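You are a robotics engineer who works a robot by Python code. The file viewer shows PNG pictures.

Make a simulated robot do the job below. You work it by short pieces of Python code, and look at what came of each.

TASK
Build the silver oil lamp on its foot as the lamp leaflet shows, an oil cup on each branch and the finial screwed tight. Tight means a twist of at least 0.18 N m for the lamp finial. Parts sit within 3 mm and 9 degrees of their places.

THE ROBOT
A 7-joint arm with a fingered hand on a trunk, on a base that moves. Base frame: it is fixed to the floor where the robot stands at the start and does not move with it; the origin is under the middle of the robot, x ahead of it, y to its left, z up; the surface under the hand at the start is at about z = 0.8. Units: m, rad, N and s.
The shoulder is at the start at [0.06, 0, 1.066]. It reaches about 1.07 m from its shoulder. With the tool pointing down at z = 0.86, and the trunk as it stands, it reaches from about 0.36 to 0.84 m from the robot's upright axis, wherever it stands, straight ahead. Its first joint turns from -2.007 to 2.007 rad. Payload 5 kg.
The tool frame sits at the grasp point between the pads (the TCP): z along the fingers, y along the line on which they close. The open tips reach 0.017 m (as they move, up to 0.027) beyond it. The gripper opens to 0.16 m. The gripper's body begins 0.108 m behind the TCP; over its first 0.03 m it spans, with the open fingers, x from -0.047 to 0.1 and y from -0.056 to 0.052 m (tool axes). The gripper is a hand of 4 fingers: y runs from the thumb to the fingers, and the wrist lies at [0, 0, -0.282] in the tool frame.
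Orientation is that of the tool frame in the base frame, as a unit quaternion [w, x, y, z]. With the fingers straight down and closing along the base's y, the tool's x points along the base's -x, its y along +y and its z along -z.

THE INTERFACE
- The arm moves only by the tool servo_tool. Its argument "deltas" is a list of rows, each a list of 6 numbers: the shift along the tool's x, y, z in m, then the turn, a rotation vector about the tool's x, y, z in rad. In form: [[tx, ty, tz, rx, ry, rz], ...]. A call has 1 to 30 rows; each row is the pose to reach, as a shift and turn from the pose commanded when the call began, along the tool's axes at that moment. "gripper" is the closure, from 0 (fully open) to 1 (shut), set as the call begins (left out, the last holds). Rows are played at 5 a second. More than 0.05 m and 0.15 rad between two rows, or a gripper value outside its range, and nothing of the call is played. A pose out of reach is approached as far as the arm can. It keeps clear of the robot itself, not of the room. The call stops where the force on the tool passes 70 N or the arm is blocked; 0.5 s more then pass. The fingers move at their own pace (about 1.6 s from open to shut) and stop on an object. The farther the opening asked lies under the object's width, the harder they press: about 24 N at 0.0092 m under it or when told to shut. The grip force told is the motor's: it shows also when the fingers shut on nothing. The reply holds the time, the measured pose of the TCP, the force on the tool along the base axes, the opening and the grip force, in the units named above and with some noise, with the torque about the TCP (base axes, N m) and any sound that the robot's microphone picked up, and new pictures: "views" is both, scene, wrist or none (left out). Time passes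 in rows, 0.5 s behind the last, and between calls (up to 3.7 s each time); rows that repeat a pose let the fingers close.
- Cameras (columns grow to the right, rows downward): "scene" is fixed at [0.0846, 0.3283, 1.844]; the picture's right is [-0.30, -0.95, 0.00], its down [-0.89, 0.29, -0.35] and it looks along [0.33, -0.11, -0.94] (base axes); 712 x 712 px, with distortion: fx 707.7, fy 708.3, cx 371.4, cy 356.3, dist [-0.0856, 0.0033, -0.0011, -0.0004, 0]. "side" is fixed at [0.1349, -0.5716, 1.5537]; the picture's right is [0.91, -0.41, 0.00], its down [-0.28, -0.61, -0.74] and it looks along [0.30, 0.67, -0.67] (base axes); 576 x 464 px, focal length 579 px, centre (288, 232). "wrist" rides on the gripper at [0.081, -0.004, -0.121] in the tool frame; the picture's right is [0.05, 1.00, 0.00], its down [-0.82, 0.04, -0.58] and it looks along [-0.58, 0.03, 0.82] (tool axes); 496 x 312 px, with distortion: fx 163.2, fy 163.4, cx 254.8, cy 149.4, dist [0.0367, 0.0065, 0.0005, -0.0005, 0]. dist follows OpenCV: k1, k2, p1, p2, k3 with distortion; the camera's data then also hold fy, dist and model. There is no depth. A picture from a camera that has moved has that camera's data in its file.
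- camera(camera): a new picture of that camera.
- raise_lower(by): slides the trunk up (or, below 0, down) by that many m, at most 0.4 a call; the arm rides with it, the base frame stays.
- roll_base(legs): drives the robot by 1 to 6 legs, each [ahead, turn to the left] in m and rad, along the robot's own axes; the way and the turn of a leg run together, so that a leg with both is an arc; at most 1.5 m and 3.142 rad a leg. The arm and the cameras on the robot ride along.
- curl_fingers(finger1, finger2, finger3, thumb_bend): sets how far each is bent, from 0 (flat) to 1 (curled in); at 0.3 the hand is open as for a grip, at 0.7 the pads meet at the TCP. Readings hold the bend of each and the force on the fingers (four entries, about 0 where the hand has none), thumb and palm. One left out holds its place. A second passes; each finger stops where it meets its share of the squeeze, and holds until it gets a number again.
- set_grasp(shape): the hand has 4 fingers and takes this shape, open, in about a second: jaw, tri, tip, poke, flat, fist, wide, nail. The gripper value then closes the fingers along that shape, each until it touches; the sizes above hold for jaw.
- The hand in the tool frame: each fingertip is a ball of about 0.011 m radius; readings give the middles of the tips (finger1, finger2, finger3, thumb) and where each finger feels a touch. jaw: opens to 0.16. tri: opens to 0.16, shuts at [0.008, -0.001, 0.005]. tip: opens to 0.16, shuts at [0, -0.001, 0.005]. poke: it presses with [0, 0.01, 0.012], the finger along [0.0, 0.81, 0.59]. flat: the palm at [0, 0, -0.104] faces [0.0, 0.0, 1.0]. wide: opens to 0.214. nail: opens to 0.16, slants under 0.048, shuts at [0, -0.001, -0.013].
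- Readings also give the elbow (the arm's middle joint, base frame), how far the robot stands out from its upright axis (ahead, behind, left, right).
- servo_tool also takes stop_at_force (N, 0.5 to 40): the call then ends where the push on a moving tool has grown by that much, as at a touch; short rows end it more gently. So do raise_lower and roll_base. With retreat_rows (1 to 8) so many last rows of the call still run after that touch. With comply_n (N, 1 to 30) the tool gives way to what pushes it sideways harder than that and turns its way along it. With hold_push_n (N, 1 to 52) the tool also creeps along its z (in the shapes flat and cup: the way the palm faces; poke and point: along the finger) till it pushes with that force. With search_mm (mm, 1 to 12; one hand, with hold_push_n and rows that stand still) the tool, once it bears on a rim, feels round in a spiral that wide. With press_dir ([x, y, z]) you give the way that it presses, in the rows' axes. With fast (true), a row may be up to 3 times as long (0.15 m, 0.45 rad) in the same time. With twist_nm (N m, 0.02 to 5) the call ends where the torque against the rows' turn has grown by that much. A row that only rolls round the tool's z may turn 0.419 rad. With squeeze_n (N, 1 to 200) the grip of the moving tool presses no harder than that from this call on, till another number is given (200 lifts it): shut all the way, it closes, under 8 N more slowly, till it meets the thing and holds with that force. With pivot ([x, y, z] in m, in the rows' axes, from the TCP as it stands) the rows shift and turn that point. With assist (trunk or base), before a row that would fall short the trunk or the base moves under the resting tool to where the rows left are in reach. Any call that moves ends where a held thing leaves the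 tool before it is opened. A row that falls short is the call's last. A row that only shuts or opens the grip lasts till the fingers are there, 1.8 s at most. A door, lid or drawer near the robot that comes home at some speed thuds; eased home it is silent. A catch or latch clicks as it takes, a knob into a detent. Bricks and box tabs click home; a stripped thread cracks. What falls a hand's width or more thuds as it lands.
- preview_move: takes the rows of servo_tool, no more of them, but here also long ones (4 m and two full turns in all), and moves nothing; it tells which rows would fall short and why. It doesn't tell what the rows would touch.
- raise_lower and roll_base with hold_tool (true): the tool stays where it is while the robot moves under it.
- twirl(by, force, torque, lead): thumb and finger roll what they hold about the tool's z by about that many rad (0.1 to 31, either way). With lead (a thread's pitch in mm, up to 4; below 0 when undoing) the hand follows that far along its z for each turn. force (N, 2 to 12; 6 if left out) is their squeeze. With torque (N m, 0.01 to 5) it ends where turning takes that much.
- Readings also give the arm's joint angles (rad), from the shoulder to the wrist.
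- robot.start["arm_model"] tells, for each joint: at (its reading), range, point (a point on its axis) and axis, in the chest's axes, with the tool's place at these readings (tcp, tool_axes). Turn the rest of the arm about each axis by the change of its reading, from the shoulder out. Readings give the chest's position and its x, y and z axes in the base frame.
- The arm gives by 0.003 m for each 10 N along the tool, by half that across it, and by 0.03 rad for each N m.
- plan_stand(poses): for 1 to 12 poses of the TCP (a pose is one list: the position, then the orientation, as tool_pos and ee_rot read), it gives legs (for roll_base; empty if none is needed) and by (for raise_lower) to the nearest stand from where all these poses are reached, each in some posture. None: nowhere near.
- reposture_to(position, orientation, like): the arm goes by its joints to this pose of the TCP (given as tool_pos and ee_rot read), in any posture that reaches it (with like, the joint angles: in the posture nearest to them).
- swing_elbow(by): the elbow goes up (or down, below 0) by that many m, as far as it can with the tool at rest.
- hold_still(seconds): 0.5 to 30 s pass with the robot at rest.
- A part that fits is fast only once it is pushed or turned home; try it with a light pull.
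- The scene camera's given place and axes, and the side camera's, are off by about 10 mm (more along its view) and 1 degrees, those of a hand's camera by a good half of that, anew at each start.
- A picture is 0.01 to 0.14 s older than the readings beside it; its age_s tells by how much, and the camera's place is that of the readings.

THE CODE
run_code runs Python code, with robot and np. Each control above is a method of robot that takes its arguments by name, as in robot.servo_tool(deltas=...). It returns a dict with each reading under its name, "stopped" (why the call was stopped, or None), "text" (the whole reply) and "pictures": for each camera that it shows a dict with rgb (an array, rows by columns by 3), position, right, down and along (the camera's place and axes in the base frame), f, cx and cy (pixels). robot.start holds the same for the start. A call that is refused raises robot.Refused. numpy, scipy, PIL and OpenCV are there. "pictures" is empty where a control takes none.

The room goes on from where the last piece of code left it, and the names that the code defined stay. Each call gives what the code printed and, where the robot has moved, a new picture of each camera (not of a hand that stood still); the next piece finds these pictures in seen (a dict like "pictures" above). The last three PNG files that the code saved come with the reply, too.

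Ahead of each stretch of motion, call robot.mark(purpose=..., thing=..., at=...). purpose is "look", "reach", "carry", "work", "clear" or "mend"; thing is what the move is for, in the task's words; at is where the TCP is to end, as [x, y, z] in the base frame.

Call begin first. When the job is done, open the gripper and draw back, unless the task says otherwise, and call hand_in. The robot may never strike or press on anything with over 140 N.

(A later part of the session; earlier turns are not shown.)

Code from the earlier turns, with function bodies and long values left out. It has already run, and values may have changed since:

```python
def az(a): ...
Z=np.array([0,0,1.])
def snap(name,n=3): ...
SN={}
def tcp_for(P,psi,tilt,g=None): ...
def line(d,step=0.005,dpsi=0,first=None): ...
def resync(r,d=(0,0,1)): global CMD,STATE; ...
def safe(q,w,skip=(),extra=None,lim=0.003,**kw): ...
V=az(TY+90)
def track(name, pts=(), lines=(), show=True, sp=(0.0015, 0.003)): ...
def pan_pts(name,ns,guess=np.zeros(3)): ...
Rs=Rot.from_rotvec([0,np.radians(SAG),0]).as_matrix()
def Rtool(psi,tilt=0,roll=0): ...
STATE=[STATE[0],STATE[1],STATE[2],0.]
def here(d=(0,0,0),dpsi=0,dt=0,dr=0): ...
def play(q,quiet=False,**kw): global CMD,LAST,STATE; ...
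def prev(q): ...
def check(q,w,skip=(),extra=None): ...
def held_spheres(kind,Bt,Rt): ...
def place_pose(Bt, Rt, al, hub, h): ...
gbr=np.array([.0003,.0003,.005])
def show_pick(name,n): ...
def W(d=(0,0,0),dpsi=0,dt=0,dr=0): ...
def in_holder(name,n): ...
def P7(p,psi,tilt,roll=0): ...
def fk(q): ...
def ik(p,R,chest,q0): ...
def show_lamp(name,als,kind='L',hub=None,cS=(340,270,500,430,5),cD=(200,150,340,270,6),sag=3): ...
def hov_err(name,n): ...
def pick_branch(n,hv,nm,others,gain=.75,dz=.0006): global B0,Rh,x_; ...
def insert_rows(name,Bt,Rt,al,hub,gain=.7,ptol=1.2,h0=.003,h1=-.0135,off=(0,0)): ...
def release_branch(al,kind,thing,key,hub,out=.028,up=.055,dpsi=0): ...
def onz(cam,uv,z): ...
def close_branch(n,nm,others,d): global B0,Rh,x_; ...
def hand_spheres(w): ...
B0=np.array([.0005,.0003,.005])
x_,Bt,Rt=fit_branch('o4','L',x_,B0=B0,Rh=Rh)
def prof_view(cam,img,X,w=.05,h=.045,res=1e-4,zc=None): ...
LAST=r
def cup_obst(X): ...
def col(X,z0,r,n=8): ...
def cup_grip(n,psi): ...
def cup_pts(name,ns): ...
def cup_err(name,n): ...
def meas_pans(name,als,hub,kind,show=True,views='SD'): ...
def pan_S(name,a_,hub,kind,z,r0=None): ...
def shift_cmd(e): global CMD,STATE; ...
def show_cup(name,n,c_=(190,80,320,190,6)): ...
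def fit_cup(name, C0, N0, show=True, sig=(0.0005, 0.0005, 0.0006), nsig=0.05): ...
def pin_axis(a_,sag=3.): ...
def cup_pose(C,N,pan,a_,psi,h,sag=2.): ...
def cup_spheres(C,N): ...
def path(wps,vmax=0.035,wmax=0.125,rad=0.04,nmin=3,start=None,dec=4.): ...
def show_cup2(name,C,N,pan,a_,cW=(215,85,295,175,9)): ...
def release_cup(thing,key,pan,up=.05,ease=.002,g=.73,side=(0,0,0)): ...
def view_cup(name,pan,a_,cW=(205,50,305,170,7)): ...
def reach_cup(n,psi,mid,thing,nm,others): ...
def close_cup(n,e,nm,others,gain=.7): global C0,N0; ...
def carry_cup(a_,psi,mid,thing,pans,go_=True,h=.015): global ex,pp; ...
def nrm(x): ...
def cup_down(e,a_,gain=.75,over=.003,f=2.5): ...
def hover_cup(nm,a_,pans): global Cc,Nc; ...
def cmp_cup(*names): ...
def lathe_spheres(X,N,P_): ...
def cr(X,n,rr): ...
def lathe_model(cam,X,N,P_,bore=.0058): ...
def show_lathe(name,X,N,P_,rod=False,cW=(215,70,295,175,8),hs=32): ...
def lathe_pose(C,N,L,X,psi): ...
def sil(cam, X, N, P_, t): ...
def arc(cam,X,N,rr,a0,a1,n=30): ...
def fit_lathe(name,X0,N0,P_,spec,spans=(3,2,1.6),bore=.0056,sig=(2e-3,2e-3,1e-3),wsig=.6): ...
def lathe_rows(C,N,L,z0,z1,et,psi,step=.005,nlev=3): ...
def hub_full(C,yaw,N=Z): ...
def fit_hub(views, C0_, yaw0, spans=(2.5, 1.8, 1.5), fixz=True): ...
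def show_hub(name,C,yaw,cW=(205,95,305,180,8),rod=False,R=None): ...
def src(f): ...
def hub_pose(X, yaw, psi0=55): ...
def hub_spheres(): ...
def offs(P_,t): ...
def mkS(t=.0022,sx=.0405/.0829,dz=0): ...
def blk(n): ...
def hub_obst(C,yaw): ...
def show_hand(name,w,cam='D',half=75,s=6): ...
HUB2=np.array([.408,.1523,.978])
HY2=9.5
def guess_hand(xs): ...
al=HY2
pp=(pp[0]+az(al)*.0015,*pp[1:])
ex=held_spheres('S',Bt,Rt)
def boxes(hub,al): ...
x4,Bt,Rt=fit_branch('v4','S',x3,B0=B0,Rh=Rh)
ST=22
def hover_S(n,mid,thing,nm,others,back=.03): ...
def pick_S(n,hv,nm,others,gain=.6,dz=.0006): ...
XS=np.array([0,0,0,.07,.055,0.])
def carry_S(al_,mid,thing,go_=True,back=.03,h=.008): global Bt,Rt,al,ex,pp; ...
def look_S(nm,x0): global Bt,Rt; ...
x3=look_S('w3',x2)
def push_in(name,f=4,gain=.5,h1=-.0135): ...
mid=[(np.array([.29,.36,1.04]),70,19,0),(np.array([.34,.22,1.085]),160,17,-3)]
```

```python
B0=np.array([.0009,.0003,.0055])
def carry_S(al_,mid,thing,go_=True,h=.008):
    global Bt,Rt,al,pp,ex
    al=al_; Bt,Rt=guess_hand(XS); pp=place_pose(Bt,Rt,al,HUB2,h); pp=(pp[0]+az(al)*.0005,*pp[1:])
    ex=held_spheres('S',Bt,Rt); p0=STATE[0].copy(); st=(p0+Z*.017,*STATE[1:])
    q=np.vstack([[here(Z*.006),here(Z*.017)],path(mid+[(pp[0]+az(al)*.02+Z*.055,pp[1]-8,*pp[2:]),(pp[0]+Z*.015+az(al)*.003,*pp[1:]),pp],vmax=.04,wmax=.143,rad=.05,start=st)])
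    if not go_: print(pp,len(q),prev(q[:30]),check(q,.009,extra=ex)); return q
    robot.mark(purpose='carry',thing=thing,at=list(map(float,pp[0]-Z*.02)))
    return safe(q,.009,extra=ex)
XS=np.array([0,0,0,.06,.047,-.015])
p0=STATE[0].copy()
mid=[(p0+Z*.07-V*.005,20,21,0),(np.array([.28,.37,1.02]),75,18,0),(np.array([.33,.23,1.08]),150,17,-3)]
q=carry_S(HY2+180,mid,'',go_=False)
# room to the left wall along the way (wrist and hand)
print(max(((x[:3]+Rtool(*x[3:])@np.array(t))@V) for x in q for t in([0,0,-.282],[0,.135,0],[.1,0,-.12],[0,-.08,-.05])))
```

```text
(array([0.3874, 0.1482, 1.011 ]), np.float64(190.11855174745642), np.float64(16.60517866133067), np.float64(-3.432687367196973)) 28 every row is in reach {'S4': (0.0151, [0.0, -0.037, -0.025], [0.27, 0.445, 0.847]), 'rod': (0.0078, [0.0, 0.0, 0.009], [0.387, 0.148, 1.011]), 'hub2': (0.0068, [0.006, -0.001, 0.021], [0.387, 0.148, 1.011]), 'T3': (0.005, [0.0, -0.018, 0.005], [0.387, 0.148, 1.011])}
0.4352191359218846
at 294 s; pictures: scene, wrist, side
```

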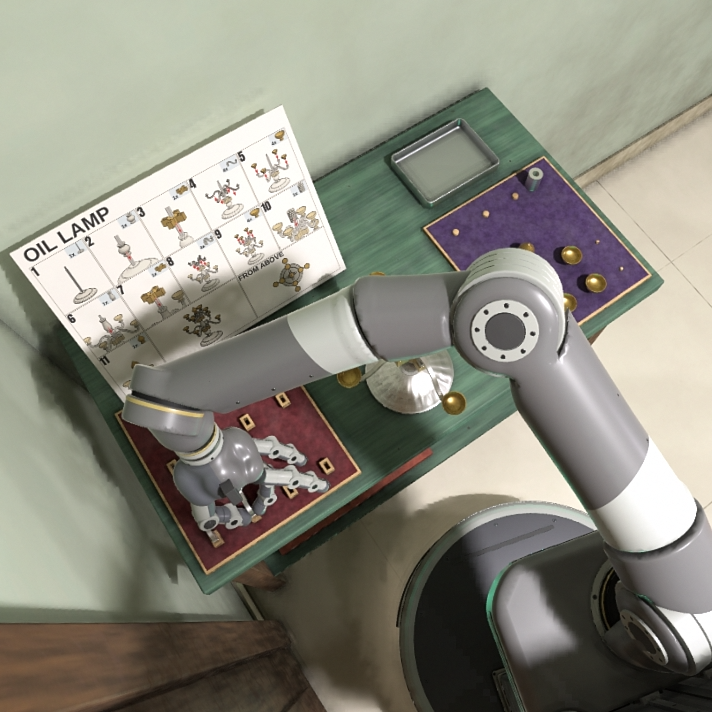

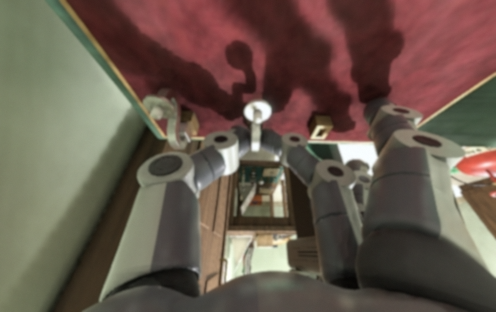

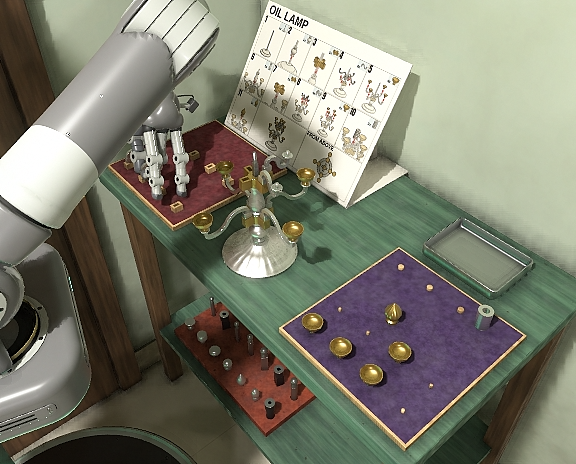

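```python
r=carry_S(HY2+180,mid,'third short branch')
print(r['elbow'])
x2=look_S('x2',XS)
```

```text
28 rows; every row is in reach {'S4': (0.0151, [0.0, -0.037, -0.025], [0.27, 0.445, 0.847]), 'rod': (0.0078, [0.0, 0.0, 0.009], [0.387, 0.148, 1.011]), 'hub2': (0.0068, [0.006, -0.001, 0.021], [0.387, 0.148, 1.011]), 'T3': (0.005, [0.0, -0.018, 0.005], [0.387, 0.148, 1.011])}
t 300.1 pos [0.387  0.1484 1.0096] err mm [-0.3909  0.1957 -1.3999] rot [-0.0009  0.0003  0.002 ] F [0.2, 0.2, -0.9] M [-0.04, -0.02, 0.0] w 0.0061 gf 24.4 stop None
   tips [0.0004, 0.0097, 0.0055] [0.0007, -0.0154, 0.0026] ff [0.1, 20.2, 0.0, 0.1, 20.3, 0.0] q [1.073, 0.887, 1.923, 2.234, -1.473, 1.422, -0.866]
    ['touch: [-, [-0.0003, 0.003, 0.0046], -, [0.0006, -0.006, 0.0029]]', "joints allow a turn about the tool's z of: [4.363, -2.094]"]
   cam-derived err mm [-0.1466 -0.7461 -1.6274] rot [-0.004  -0.0001  0.0017]
[0.1431, -0.2362, 1.3217]
x2 true-cam [-0.8  0.4 -0.2 -0.  -0.2 -0.3] true-cmd [-0.9 -0.3 -1.8] [-4.  -0.2  1.4] [('D', 4), ('D', 5)] res [-0.2 -0.8  0.3  0.6]
x2 shift mm [ 0.02  0.51 -0.01] roll,pitch,yaw deg [ 1.34  2.89 -0.66] bias [-0.11  0.39] cost 14.3
tenon - socket (out,left,up) mm [1.43 0.04 6.13] rot deg [-1.9  0.2  0.1]
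at 300 s; pictures: scene, wrist, side, a.png, b.png, c.png
```

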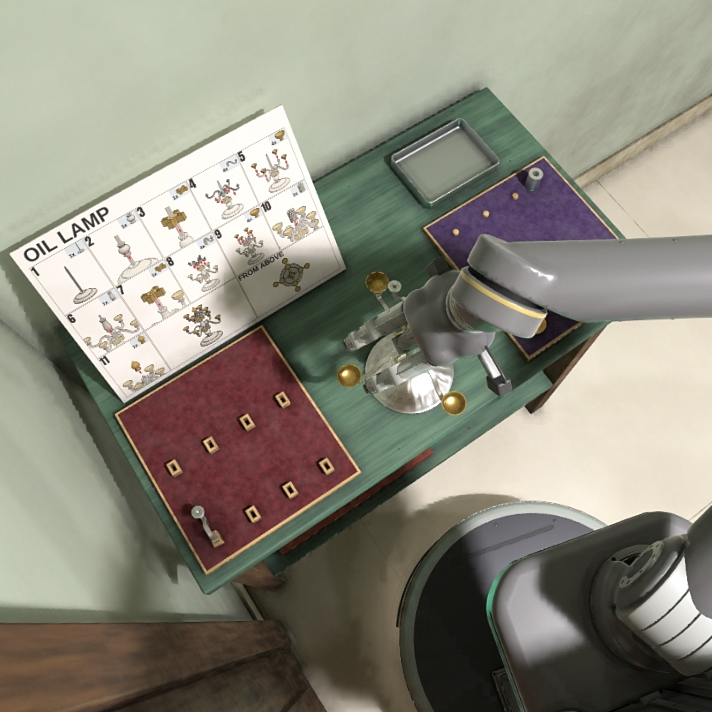

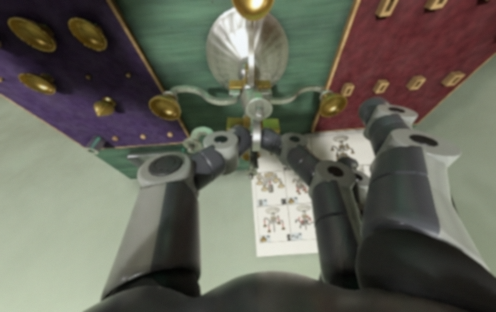

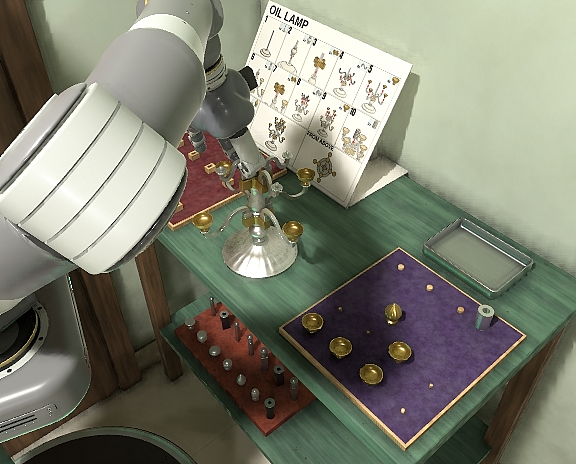

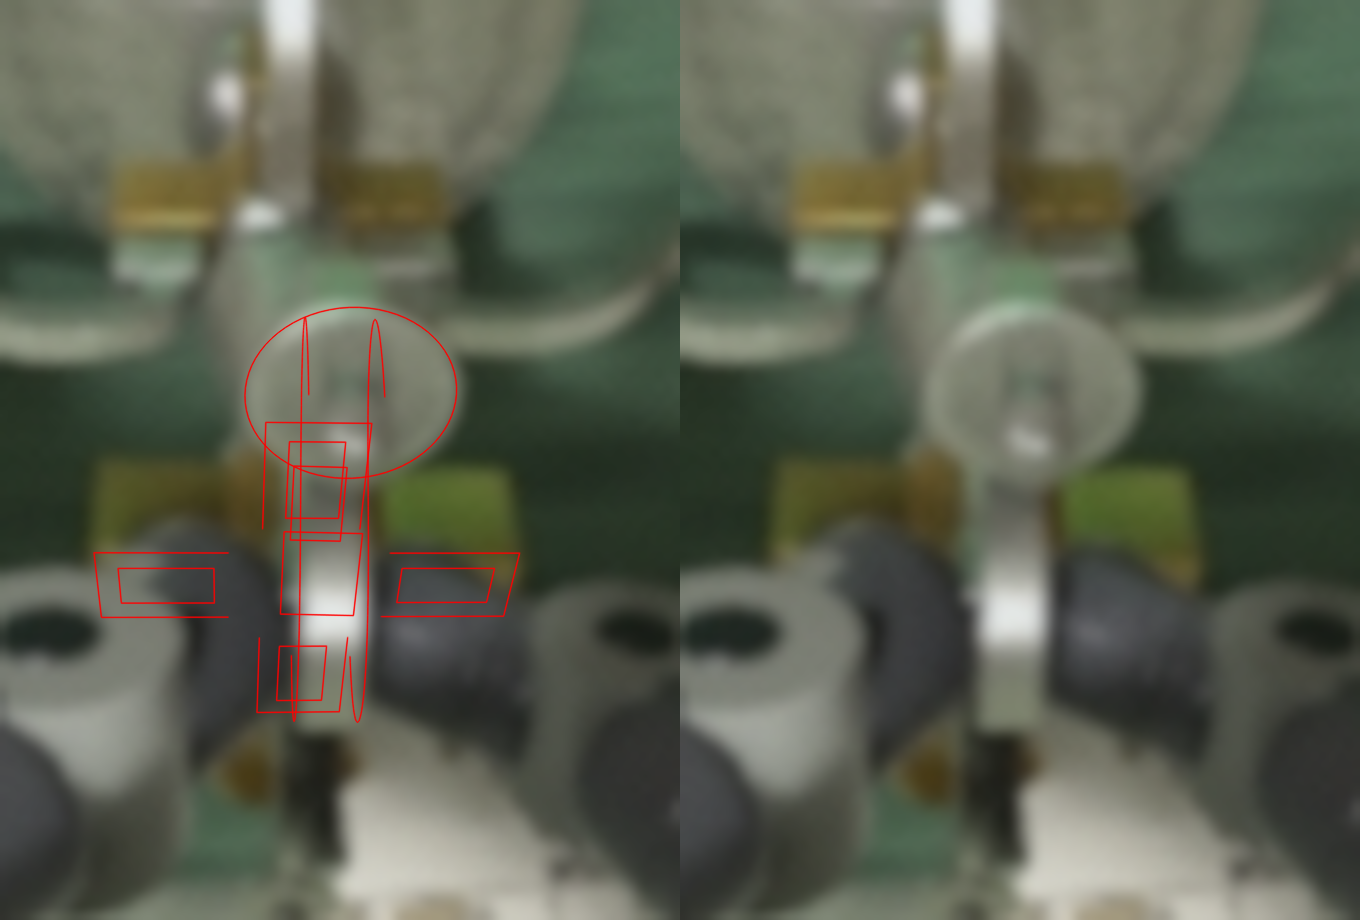

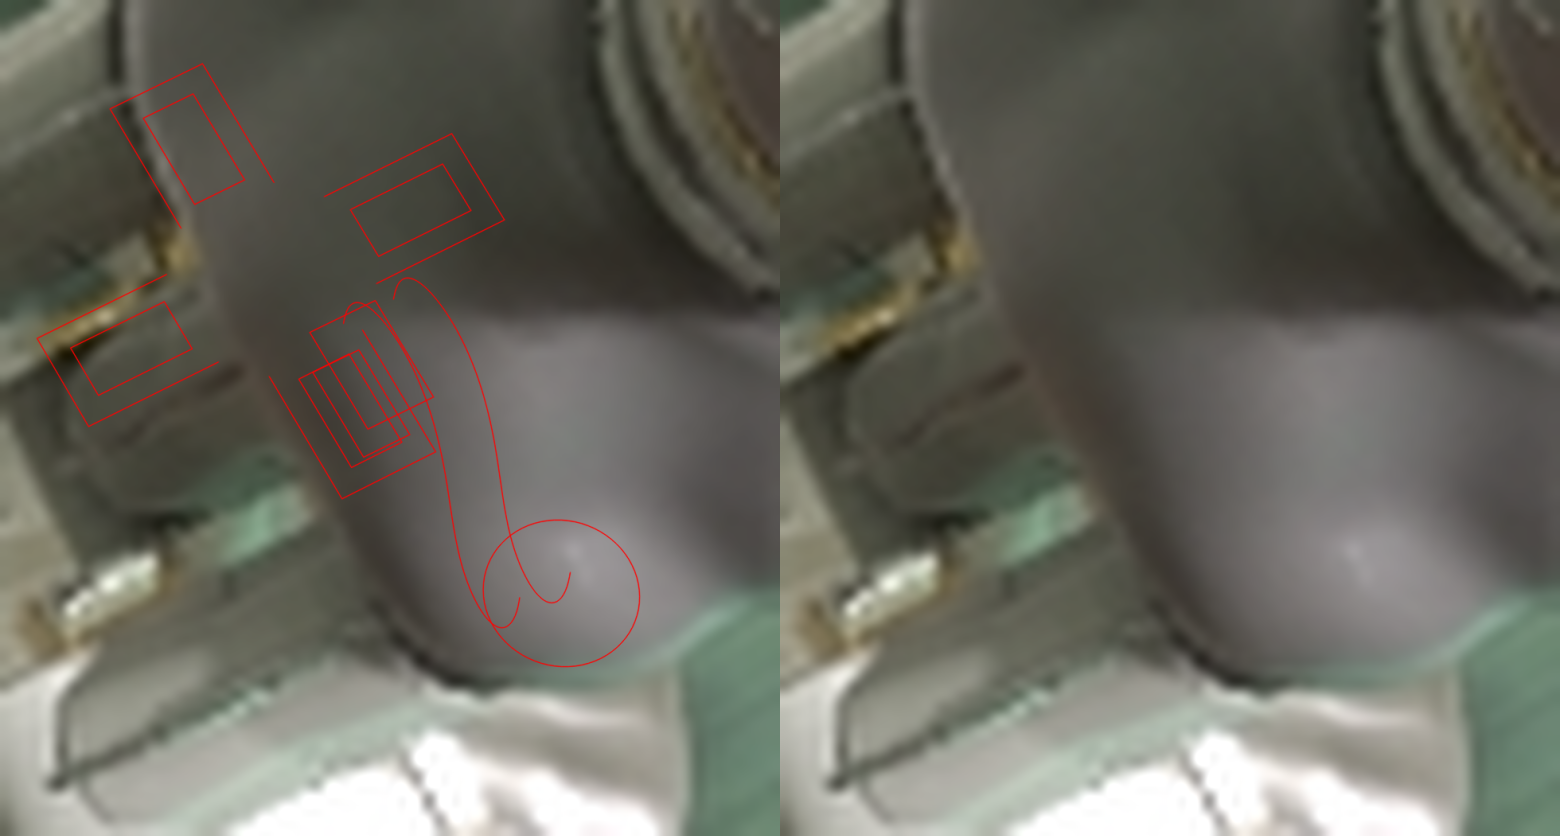

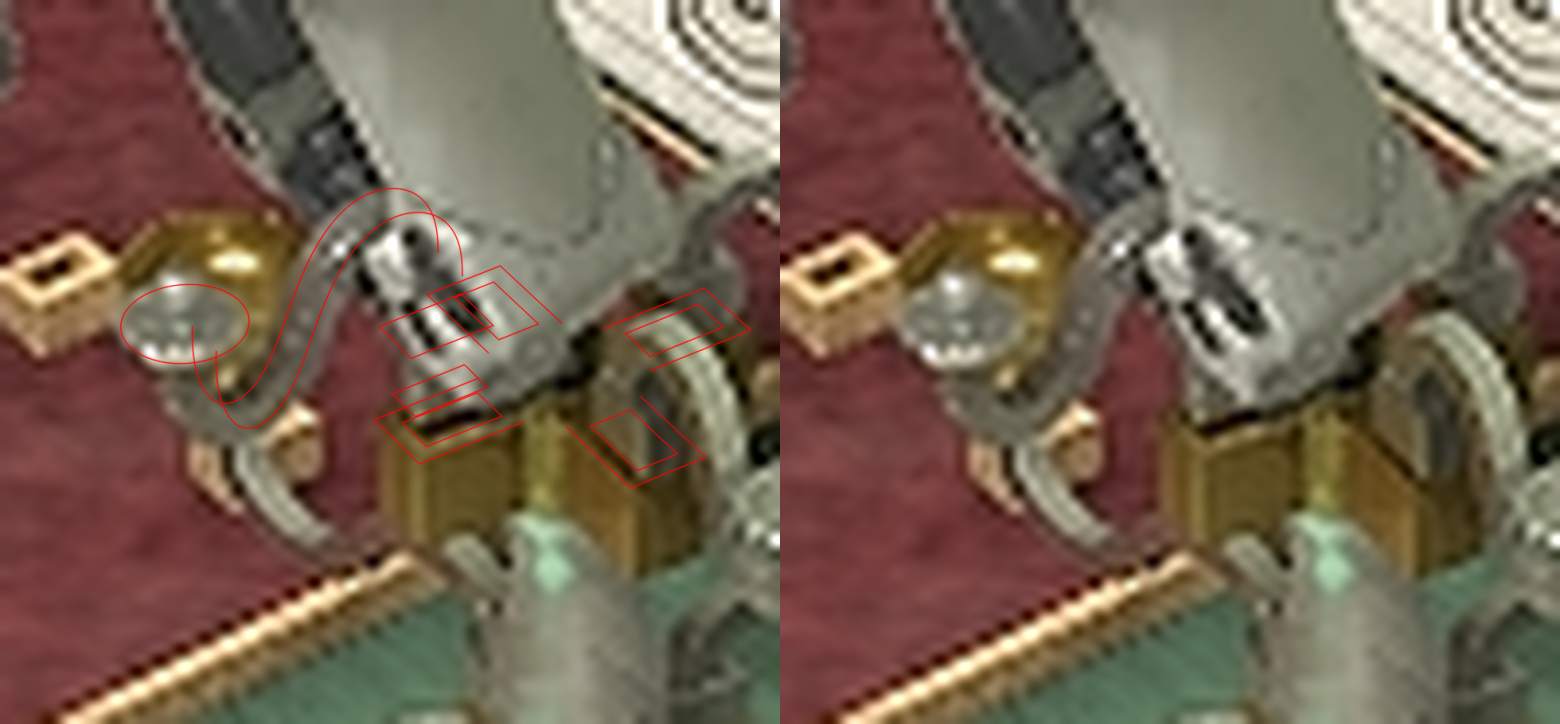

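```python
HUB2=np.array([.4083,.1522,.9783])
xg=np.r_[0,.00068,0,np.radians([2.1,2.9,-.85])]; Bt,Rt=guess_hand(xg)
q=insert_rows('x2',Bt,Rt,al,HUB2,gain=.55,ptol=.8,h0=.0035)[:2]
print(np.round((q[:,:3]-STATE[0])*1e3,1),q[-1,3:])
r=play(q)
x3=look_S('x3',xg)
```

```text
[[ 0.5  0.5 -1.7]
 [ 0.8  0.9 -3.2]] [190.2287  17.1933  -2.089 ]
t 301.0 pos [0.387  0.1496 1.007 ] err mm [-1.2323  0.5078 -0.8446] rot [-0.0012  0.0023  0.0031] F [0.2, 0.4, -0.2] M [0.02, -0.02, -0.01] w 0.0061 gf 23.9 stop None
   tips [0.0004, 0.0097, 0.0055] [0.0007, -0.0154, 0.0026] ff [0.0, 20.4, 0.1, 0.0, 20.3, 0.0] q [1.063, 0.869, 1.915, 2.241, -1.485, 1.419, -0.853]
    ['touch: [-, [0.0002, 0.003, 0.0048], -, [0.0004, -0.0052, 0.0032]]', "joints allow a turn about the tool's z of: [4.363, -2.094]"]
   cam-derived err mm [-0.5809 -1.5388 -0.9237] rot [-0.0039  0.0001 -0.0003]
x3 true-cam [-0.4  0.8 -0.3  0.1 -0.3  0.1] true-cmd [-1.  -0.8 -1.2] [-3.8 -0.2 -0.2] [('D', 4), ('D', 5)] res [ 0.5 -0.  -0.5 -0. ]
x3 shift mm [0.   0.85 0.04] roll,pitch,yaw deg [ 2.64  2.74 -0.94] bias [-0.01  0.35] cost 20.4
tenon - socket (out,left,up) mm [0.66 0.96 3.34] rot deg [ 0.8  0.6 -0.1]
at 301 s; pictures: scene, wrist, side, a.png, b.png, c.png
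```

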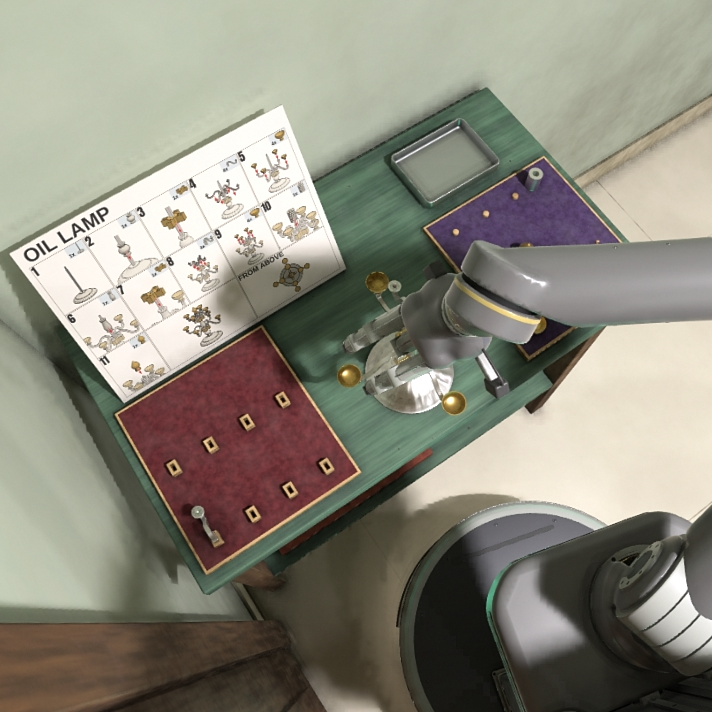

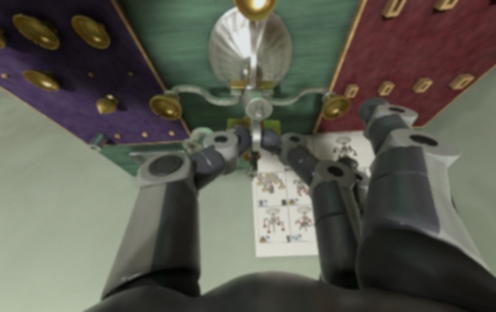

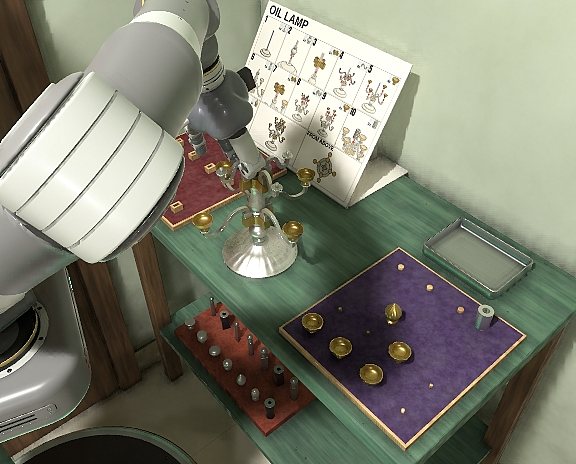

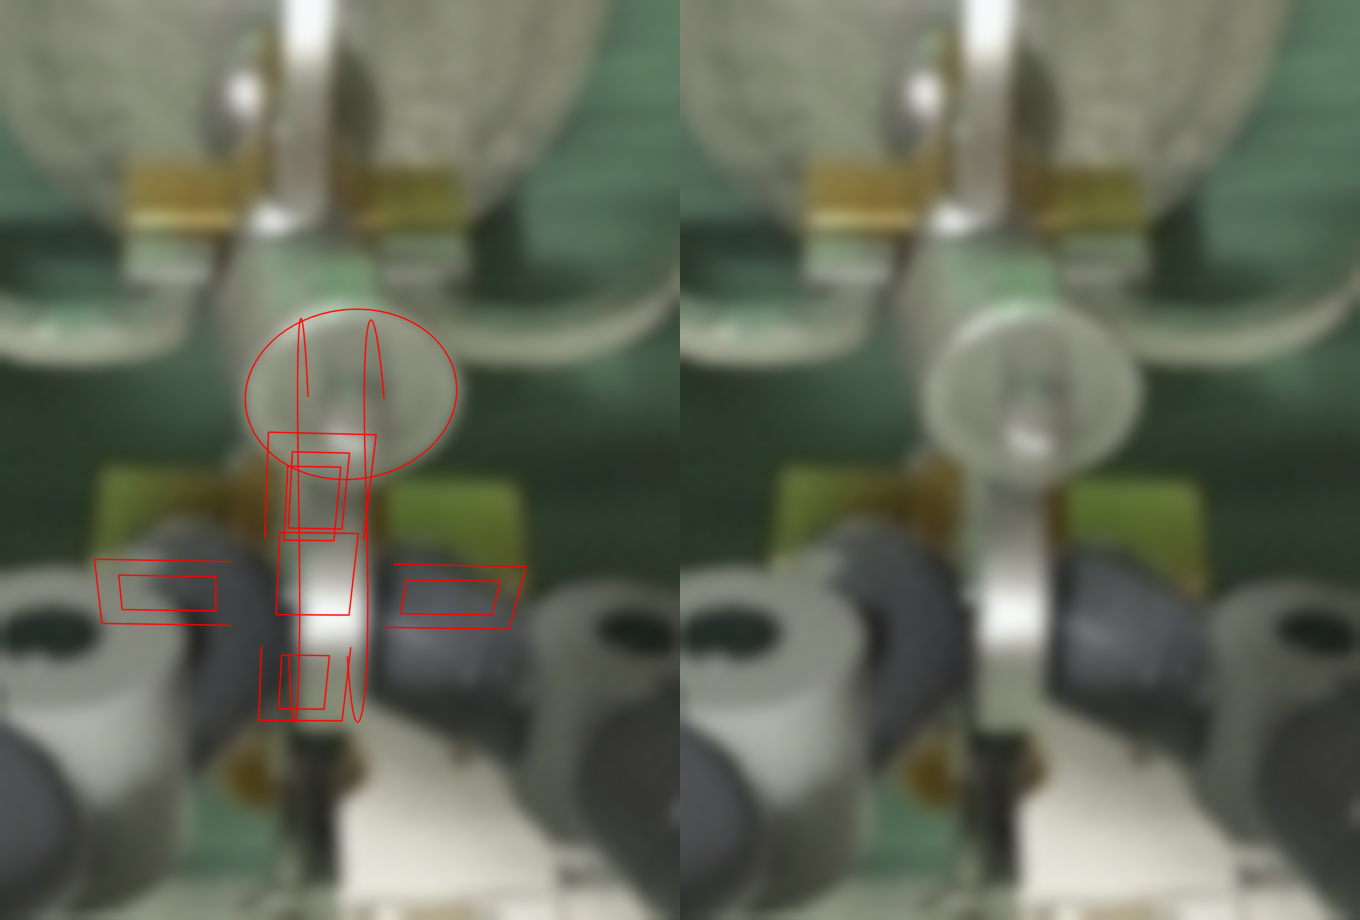

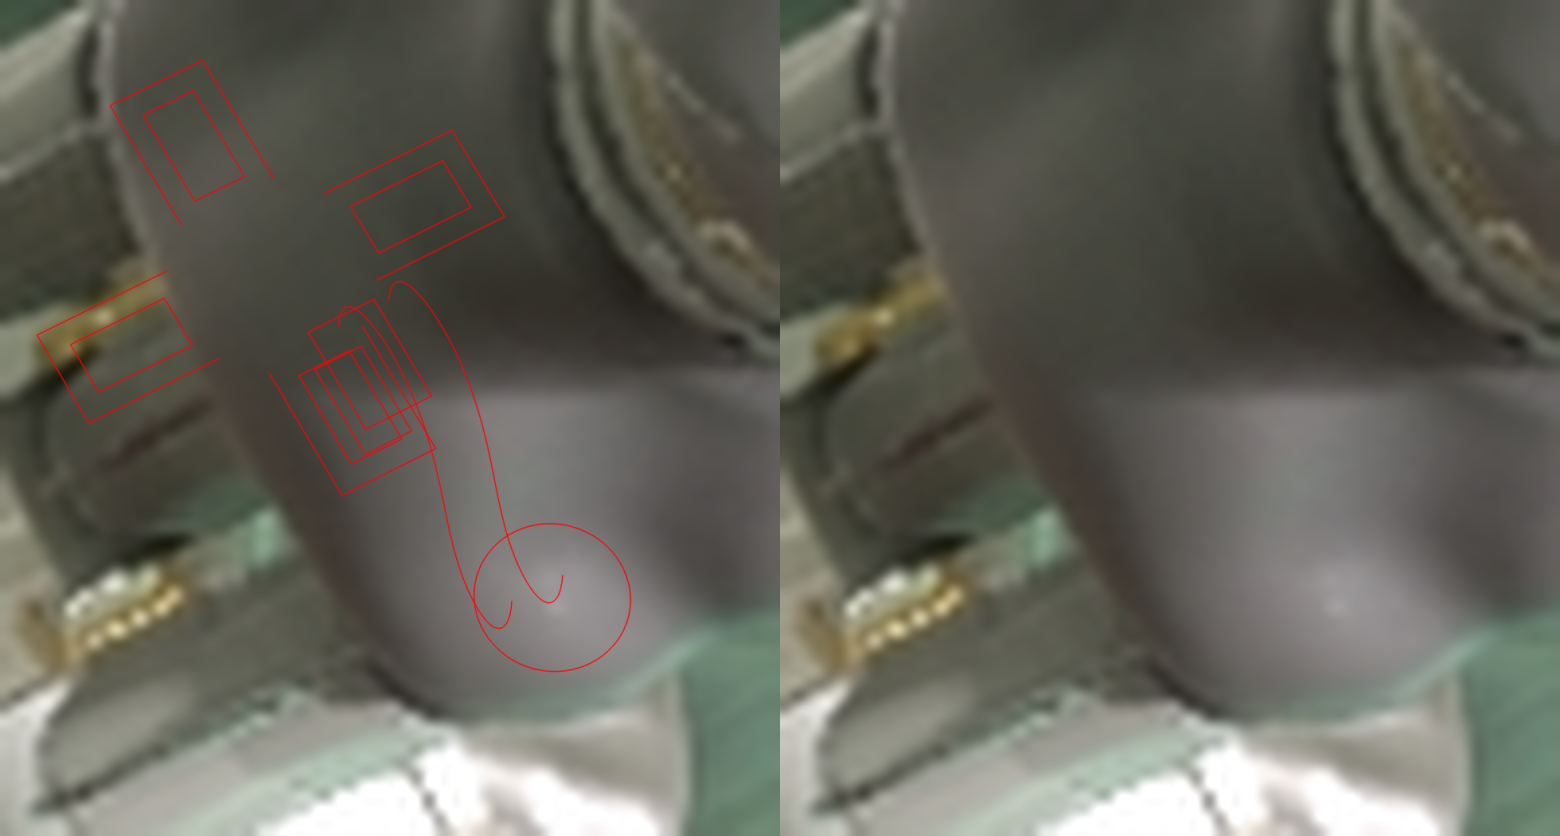

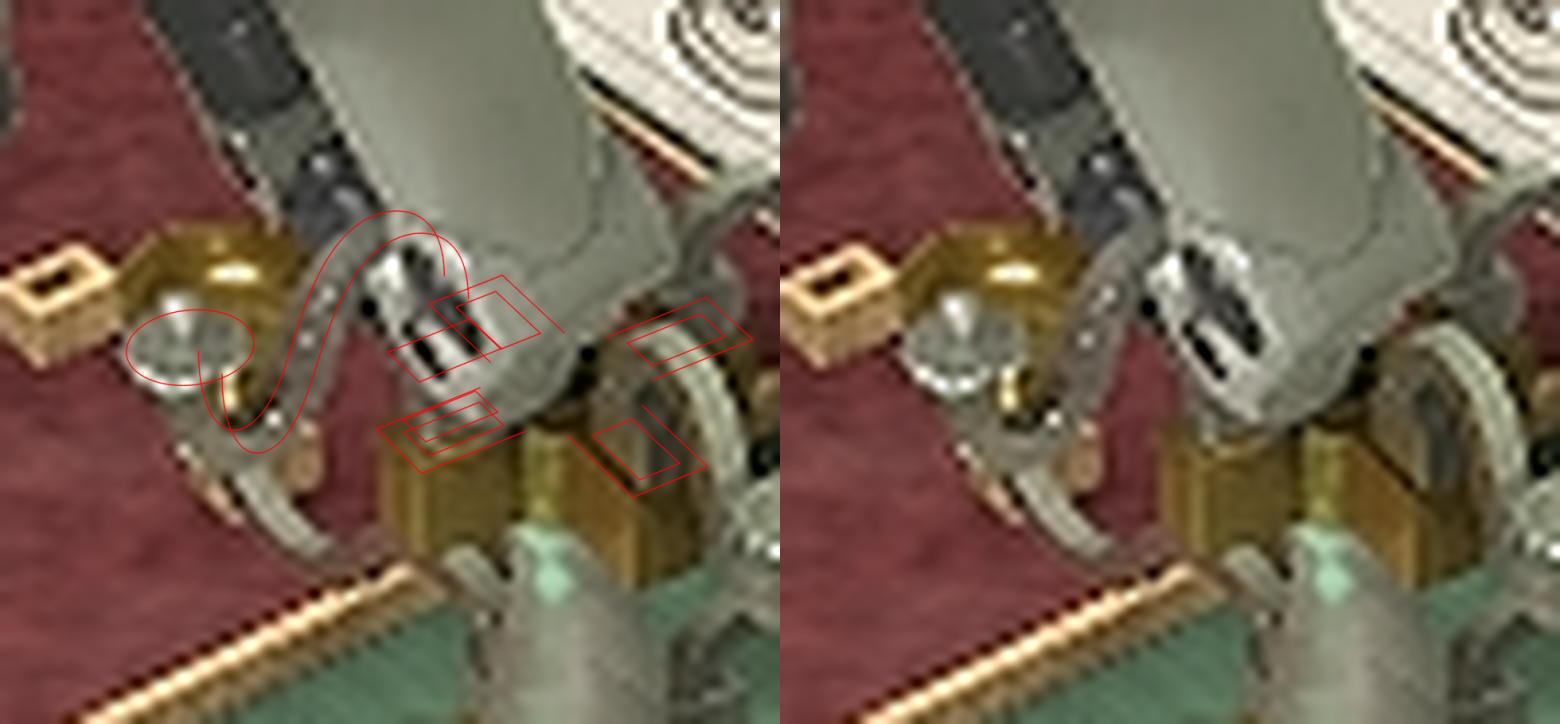

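```python
Bt,Rt=guess_hand((xg+x3)/2)
push_in('x3',gain=.85); x4=look_S('x4',x3)
```

```text
t 302.5 pos [0.3871 0.15   0.9916] err mm [-1.5574  0.167   0.5823] rot [0.0012 0.0006 0.0014] F [-0.3, -0.1, 2.6] M [-0.02, -0.05, -0.01] w 0.0061 gf 24.3 stop None
   tips [0.0004, 0.0097, 0.0055] [0.0007, -0.0154, 0.0026] ff [0.1, 20.8, 0.0, 0.0, 21.1, 0.0] q [1.049, 0.874, 1.883, 2.262, -1.504, 1.386, -0.819]
    ['touch: [-, [0.0003, 0.0031, 0.0056], -, [0.0002, -0.0062, 0.0034]]', "joints allow a turn about the tool's z of: [3.84, -2.094]"]
   cam-derived err mm [-2.4922 -0.8502  0.0266] rot [-0.0028  0.0029  0.0009]
x4 true-cam [ 0.4  0.4  0.4 -0.   0.3 -0.2] true-cmd [-2.1 -0.4  0.4] [-2.8  3.2  0.6] [('D', 4), ('D', 5)] res [-0.7 -0.2  0.7  0.2]
x4 shift mm [-0.04  0.82  0.06] roll,pitch,yaw deg [ 1.99  3.4  -1.17] bias [-0.02  0.46] cost 18.6
tenon - socket (out,left,up) mm [  0.93  -0.49 -11.84] rot deg [ 0.   1.1 -0.3]
at 303 s; pictures: scene, wrist, side, a.png, b.png, c.png
```

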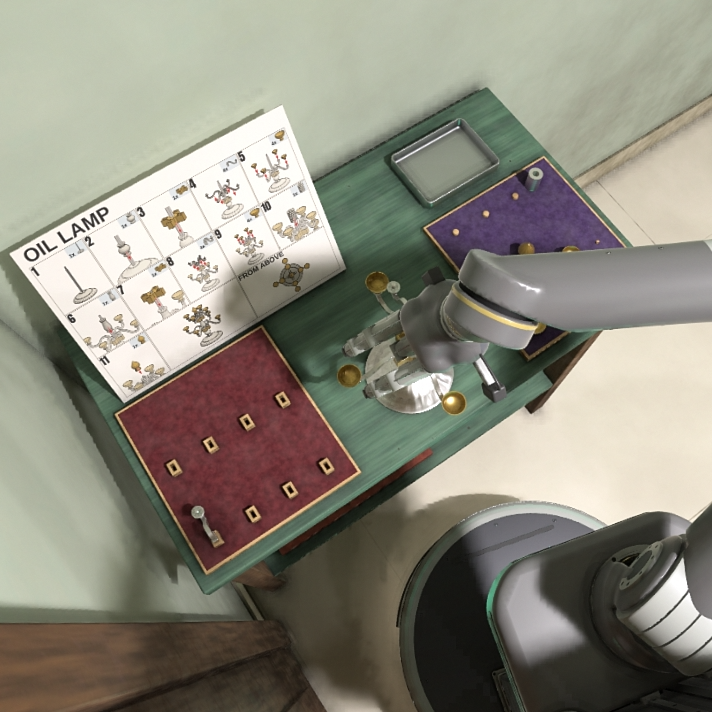

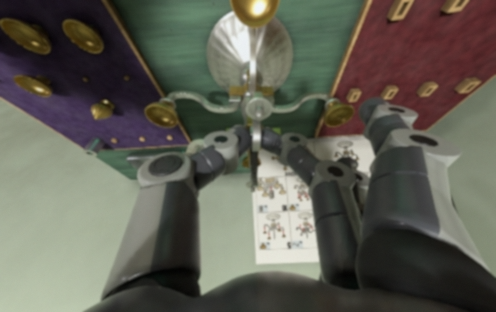

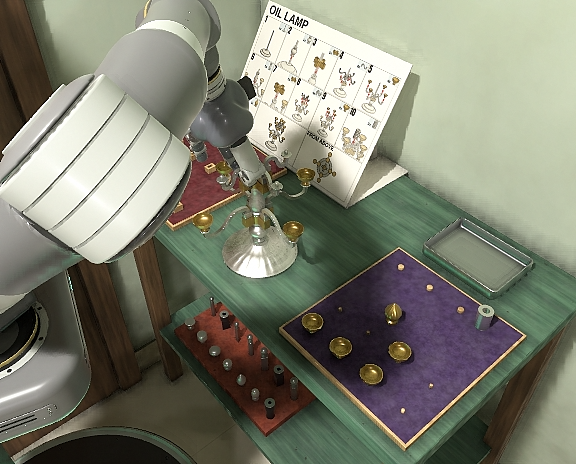

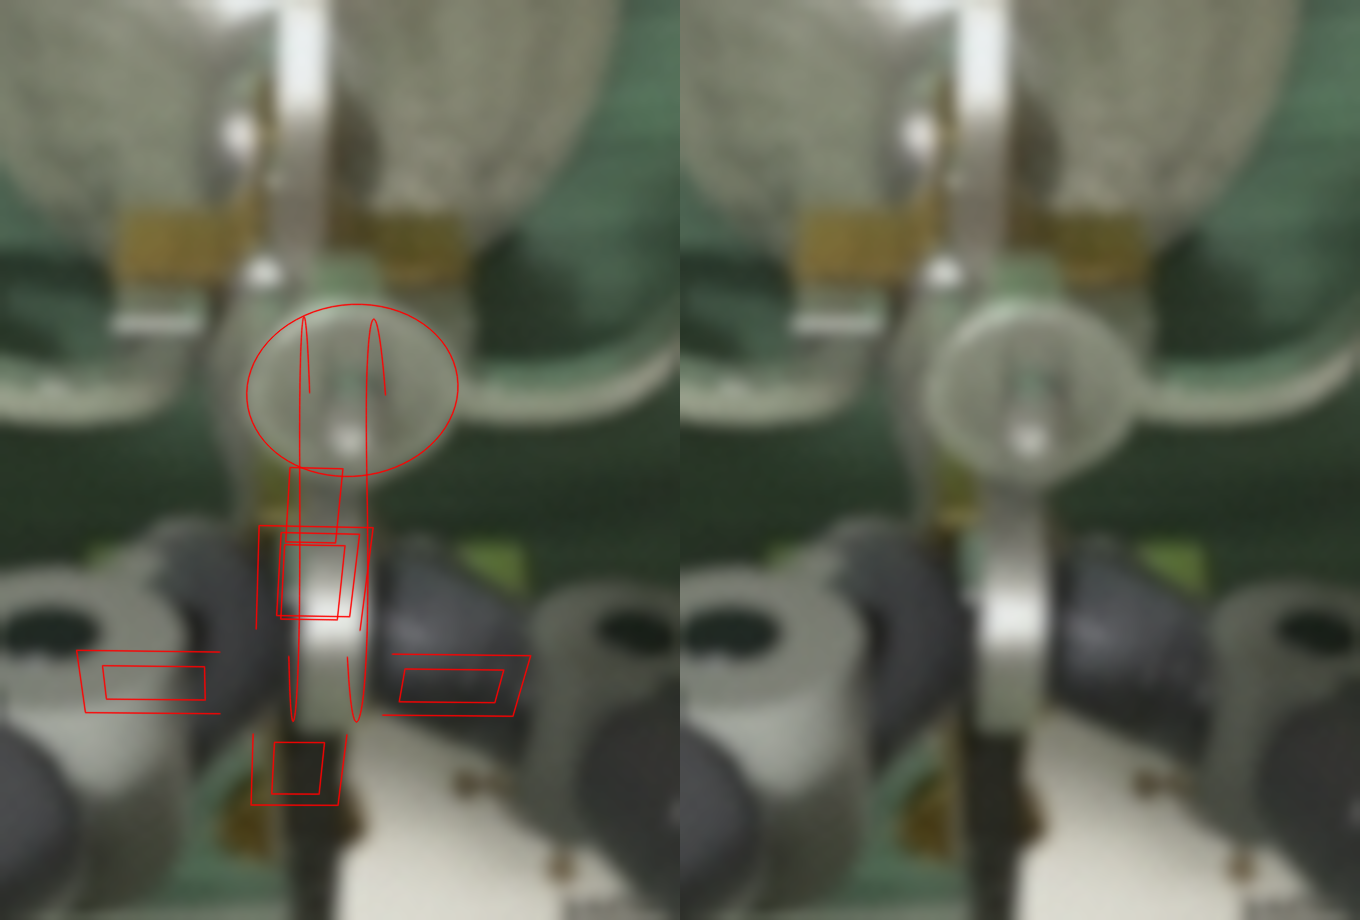

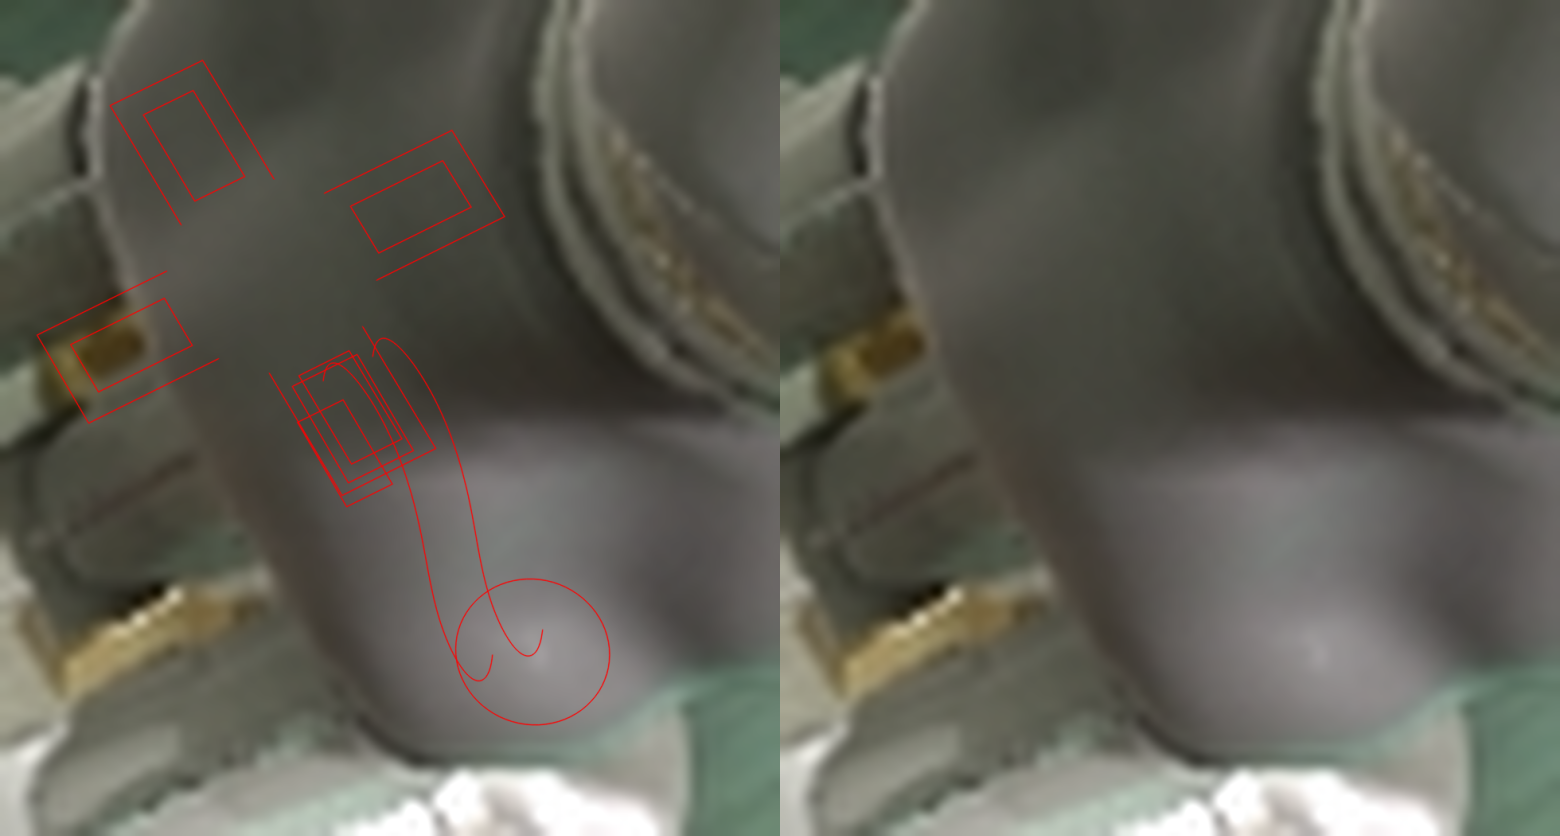

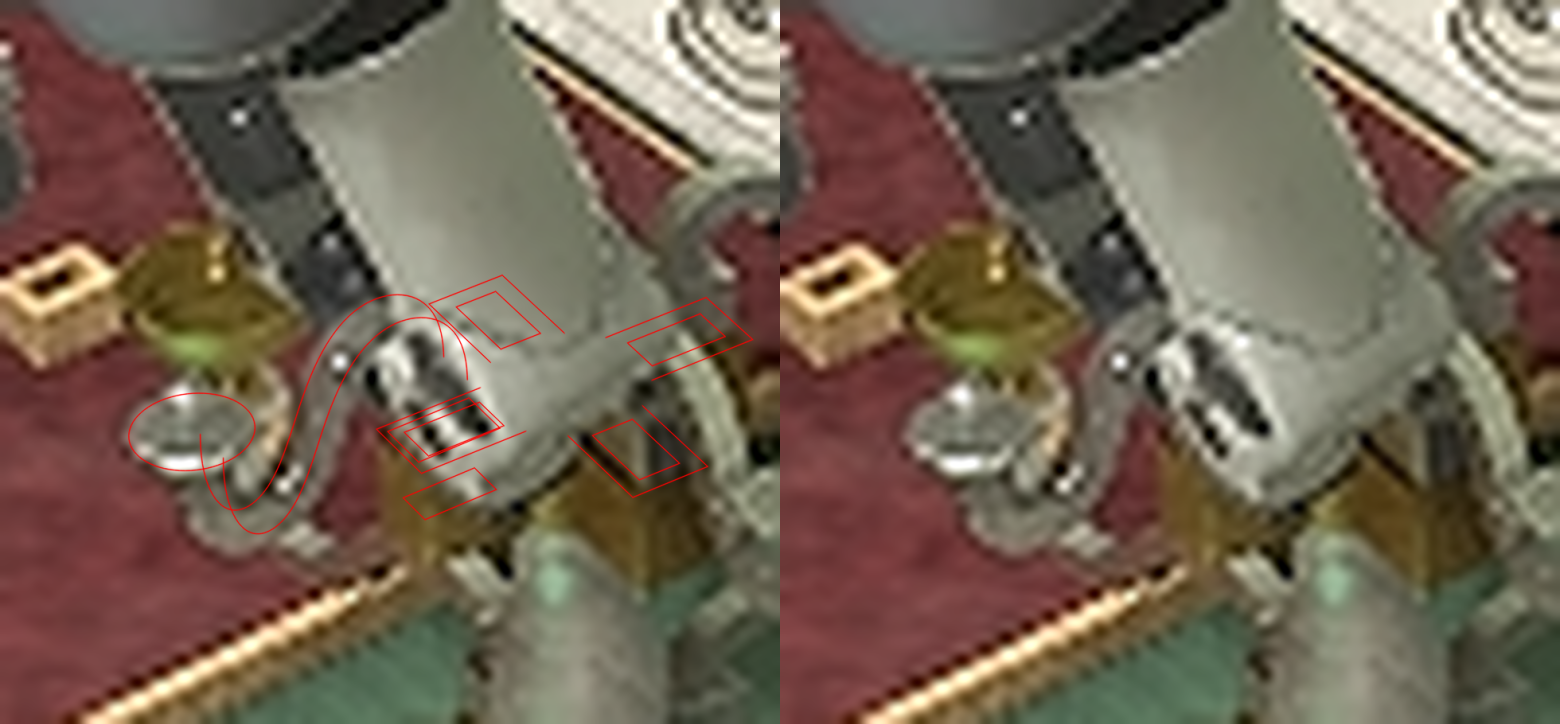

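```python
release_branch(al,'S','third short branch','T2',HUB2,out=.012,up=.068)
ph=tcp_for(blk('S4'),15.8,ST,gbr)
q=path([(np.array([.33,.23,1.08]),135,18,0),(np.array([.28,.38,1.02]),55,ST,0),(ph+Z*.09-V*.01,18,ST,0),(ph+Z*.045,15.8,ST,0),(ph+Z*.028,15.8,ST,0)],vmax=.04,wmax=.143,rad=.05)
print(len(q),max(((x[:3]+Rtool(*x[3:])@np.array(t))@V) for x in q for t in([0,0,-.282],[0,.135,0],[.1,0,-.12],[0,-.08,-.05])))
robot.mark(purpose='reach',thing='fourth short branch',at=list(map(float,ph)))
r=safe(q,.03,gripper=.81,lim=.008); print(r['elbow'])
snap('y0'); track('y0',pan_pts('y0',['S4'])); show_pick('y0','S4')
show_lamp('y0',[HY2,HY2-90,HY2+180],'S',HUB2,cS=(370,275,470,375,7),cD=(210,140,310,220,7))
```

```text
9 rows; every row is in reach {'rod': (0.0147, [0.0, -0.028, 0.005], [0.389, 0.15, 0.991]), 'hub2': (0.0041, [0.0, -0.028, 0.005], [0.389, 0.15, 0.991]), 'T3': (0.001, [0.0, -0.028, 0.005], [0.389, 0.15, 0.991]), 'T2': (0.0094, [0.0, -0.028, 0.005], [0.389, 0.15, 0.991])}
t 305.4 pos [0.3764 0.1494 1.0581] err mm [-0.422   1.5475 -0.9177] rot [ 0.0011  0.0006 -0.0046] F [0.3, 0.1, 0.6] M [0.03, -0.01, -0.03] w 0.0306 gf 0.0 stop None
   tips [-0.0005, 0.0252, 0.0055] [0.0005, -0.0284, 0.0043] ff [0.1, 0.1, 0.0, 0.0, 0.0, 0.0] q [1.131, 0.834, 2.061, 2.208, -1.447, 1.51, -0.908]
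    ["joints allow a turn about the tool's z of: [4.363, -2.094]"]
   cam-derived err mm [-1.0247 -1.2665 -1.4512] rot [-0.0009  0.0004 -0.0037]
26 0.4994757011939287
26 rows; every row is in reach {'S4': (0.0135, [0.0, 0.026, 0.005], [0.251, 0.507, 0.867])}
t 311.0 pos [0.2495 0.5077 0.8671] err mm [-1.8153  0.6383  0.1753] rot [0.0007 0.0042 0.0039] F [-0.2, 1.4, 0.4] M [-0.01, 0.02, 0.0] w 0.0305 gf 0.1 stop None
   tips [-0.0005, 0.0252, 0.0055] [0.0005, -0.0284, 0.0043] ff [0.1, 0.0, 0.1, 0.1, 0.1, 0.0] q [-0.408, 1.035, 0.974, 1.353, -0.995, 1.639, 2.152]
    ["joints allow a turn about the tool's z of: [2.618, -5.236]"]
   cam-derived err mm [-1.4277 -0.6744 -0.01  ] rot [0.0044 0.0063 0.0016]
[0.2784, 0.1637, 1.2464]
S4 [0.5 0.3] 0.14 0.16
y0 true-cam [-0.4  0.1  0.4 -2.7 -1.2  0.1] true-cmd [-1.8 -0.6  0.3] [1.7 5.1 1.7] [('S', 2), ('S', 3)] res [ 0.3  0.   0.1 -0.4  0.6  0. ]
pinch - block (u,v,z) mm [-1.89 -0.06 28.35] angles [15.9 22.3  0.2]
at 311 s; pictures: scene, wrist, side, a.png, b.png, c.png
```

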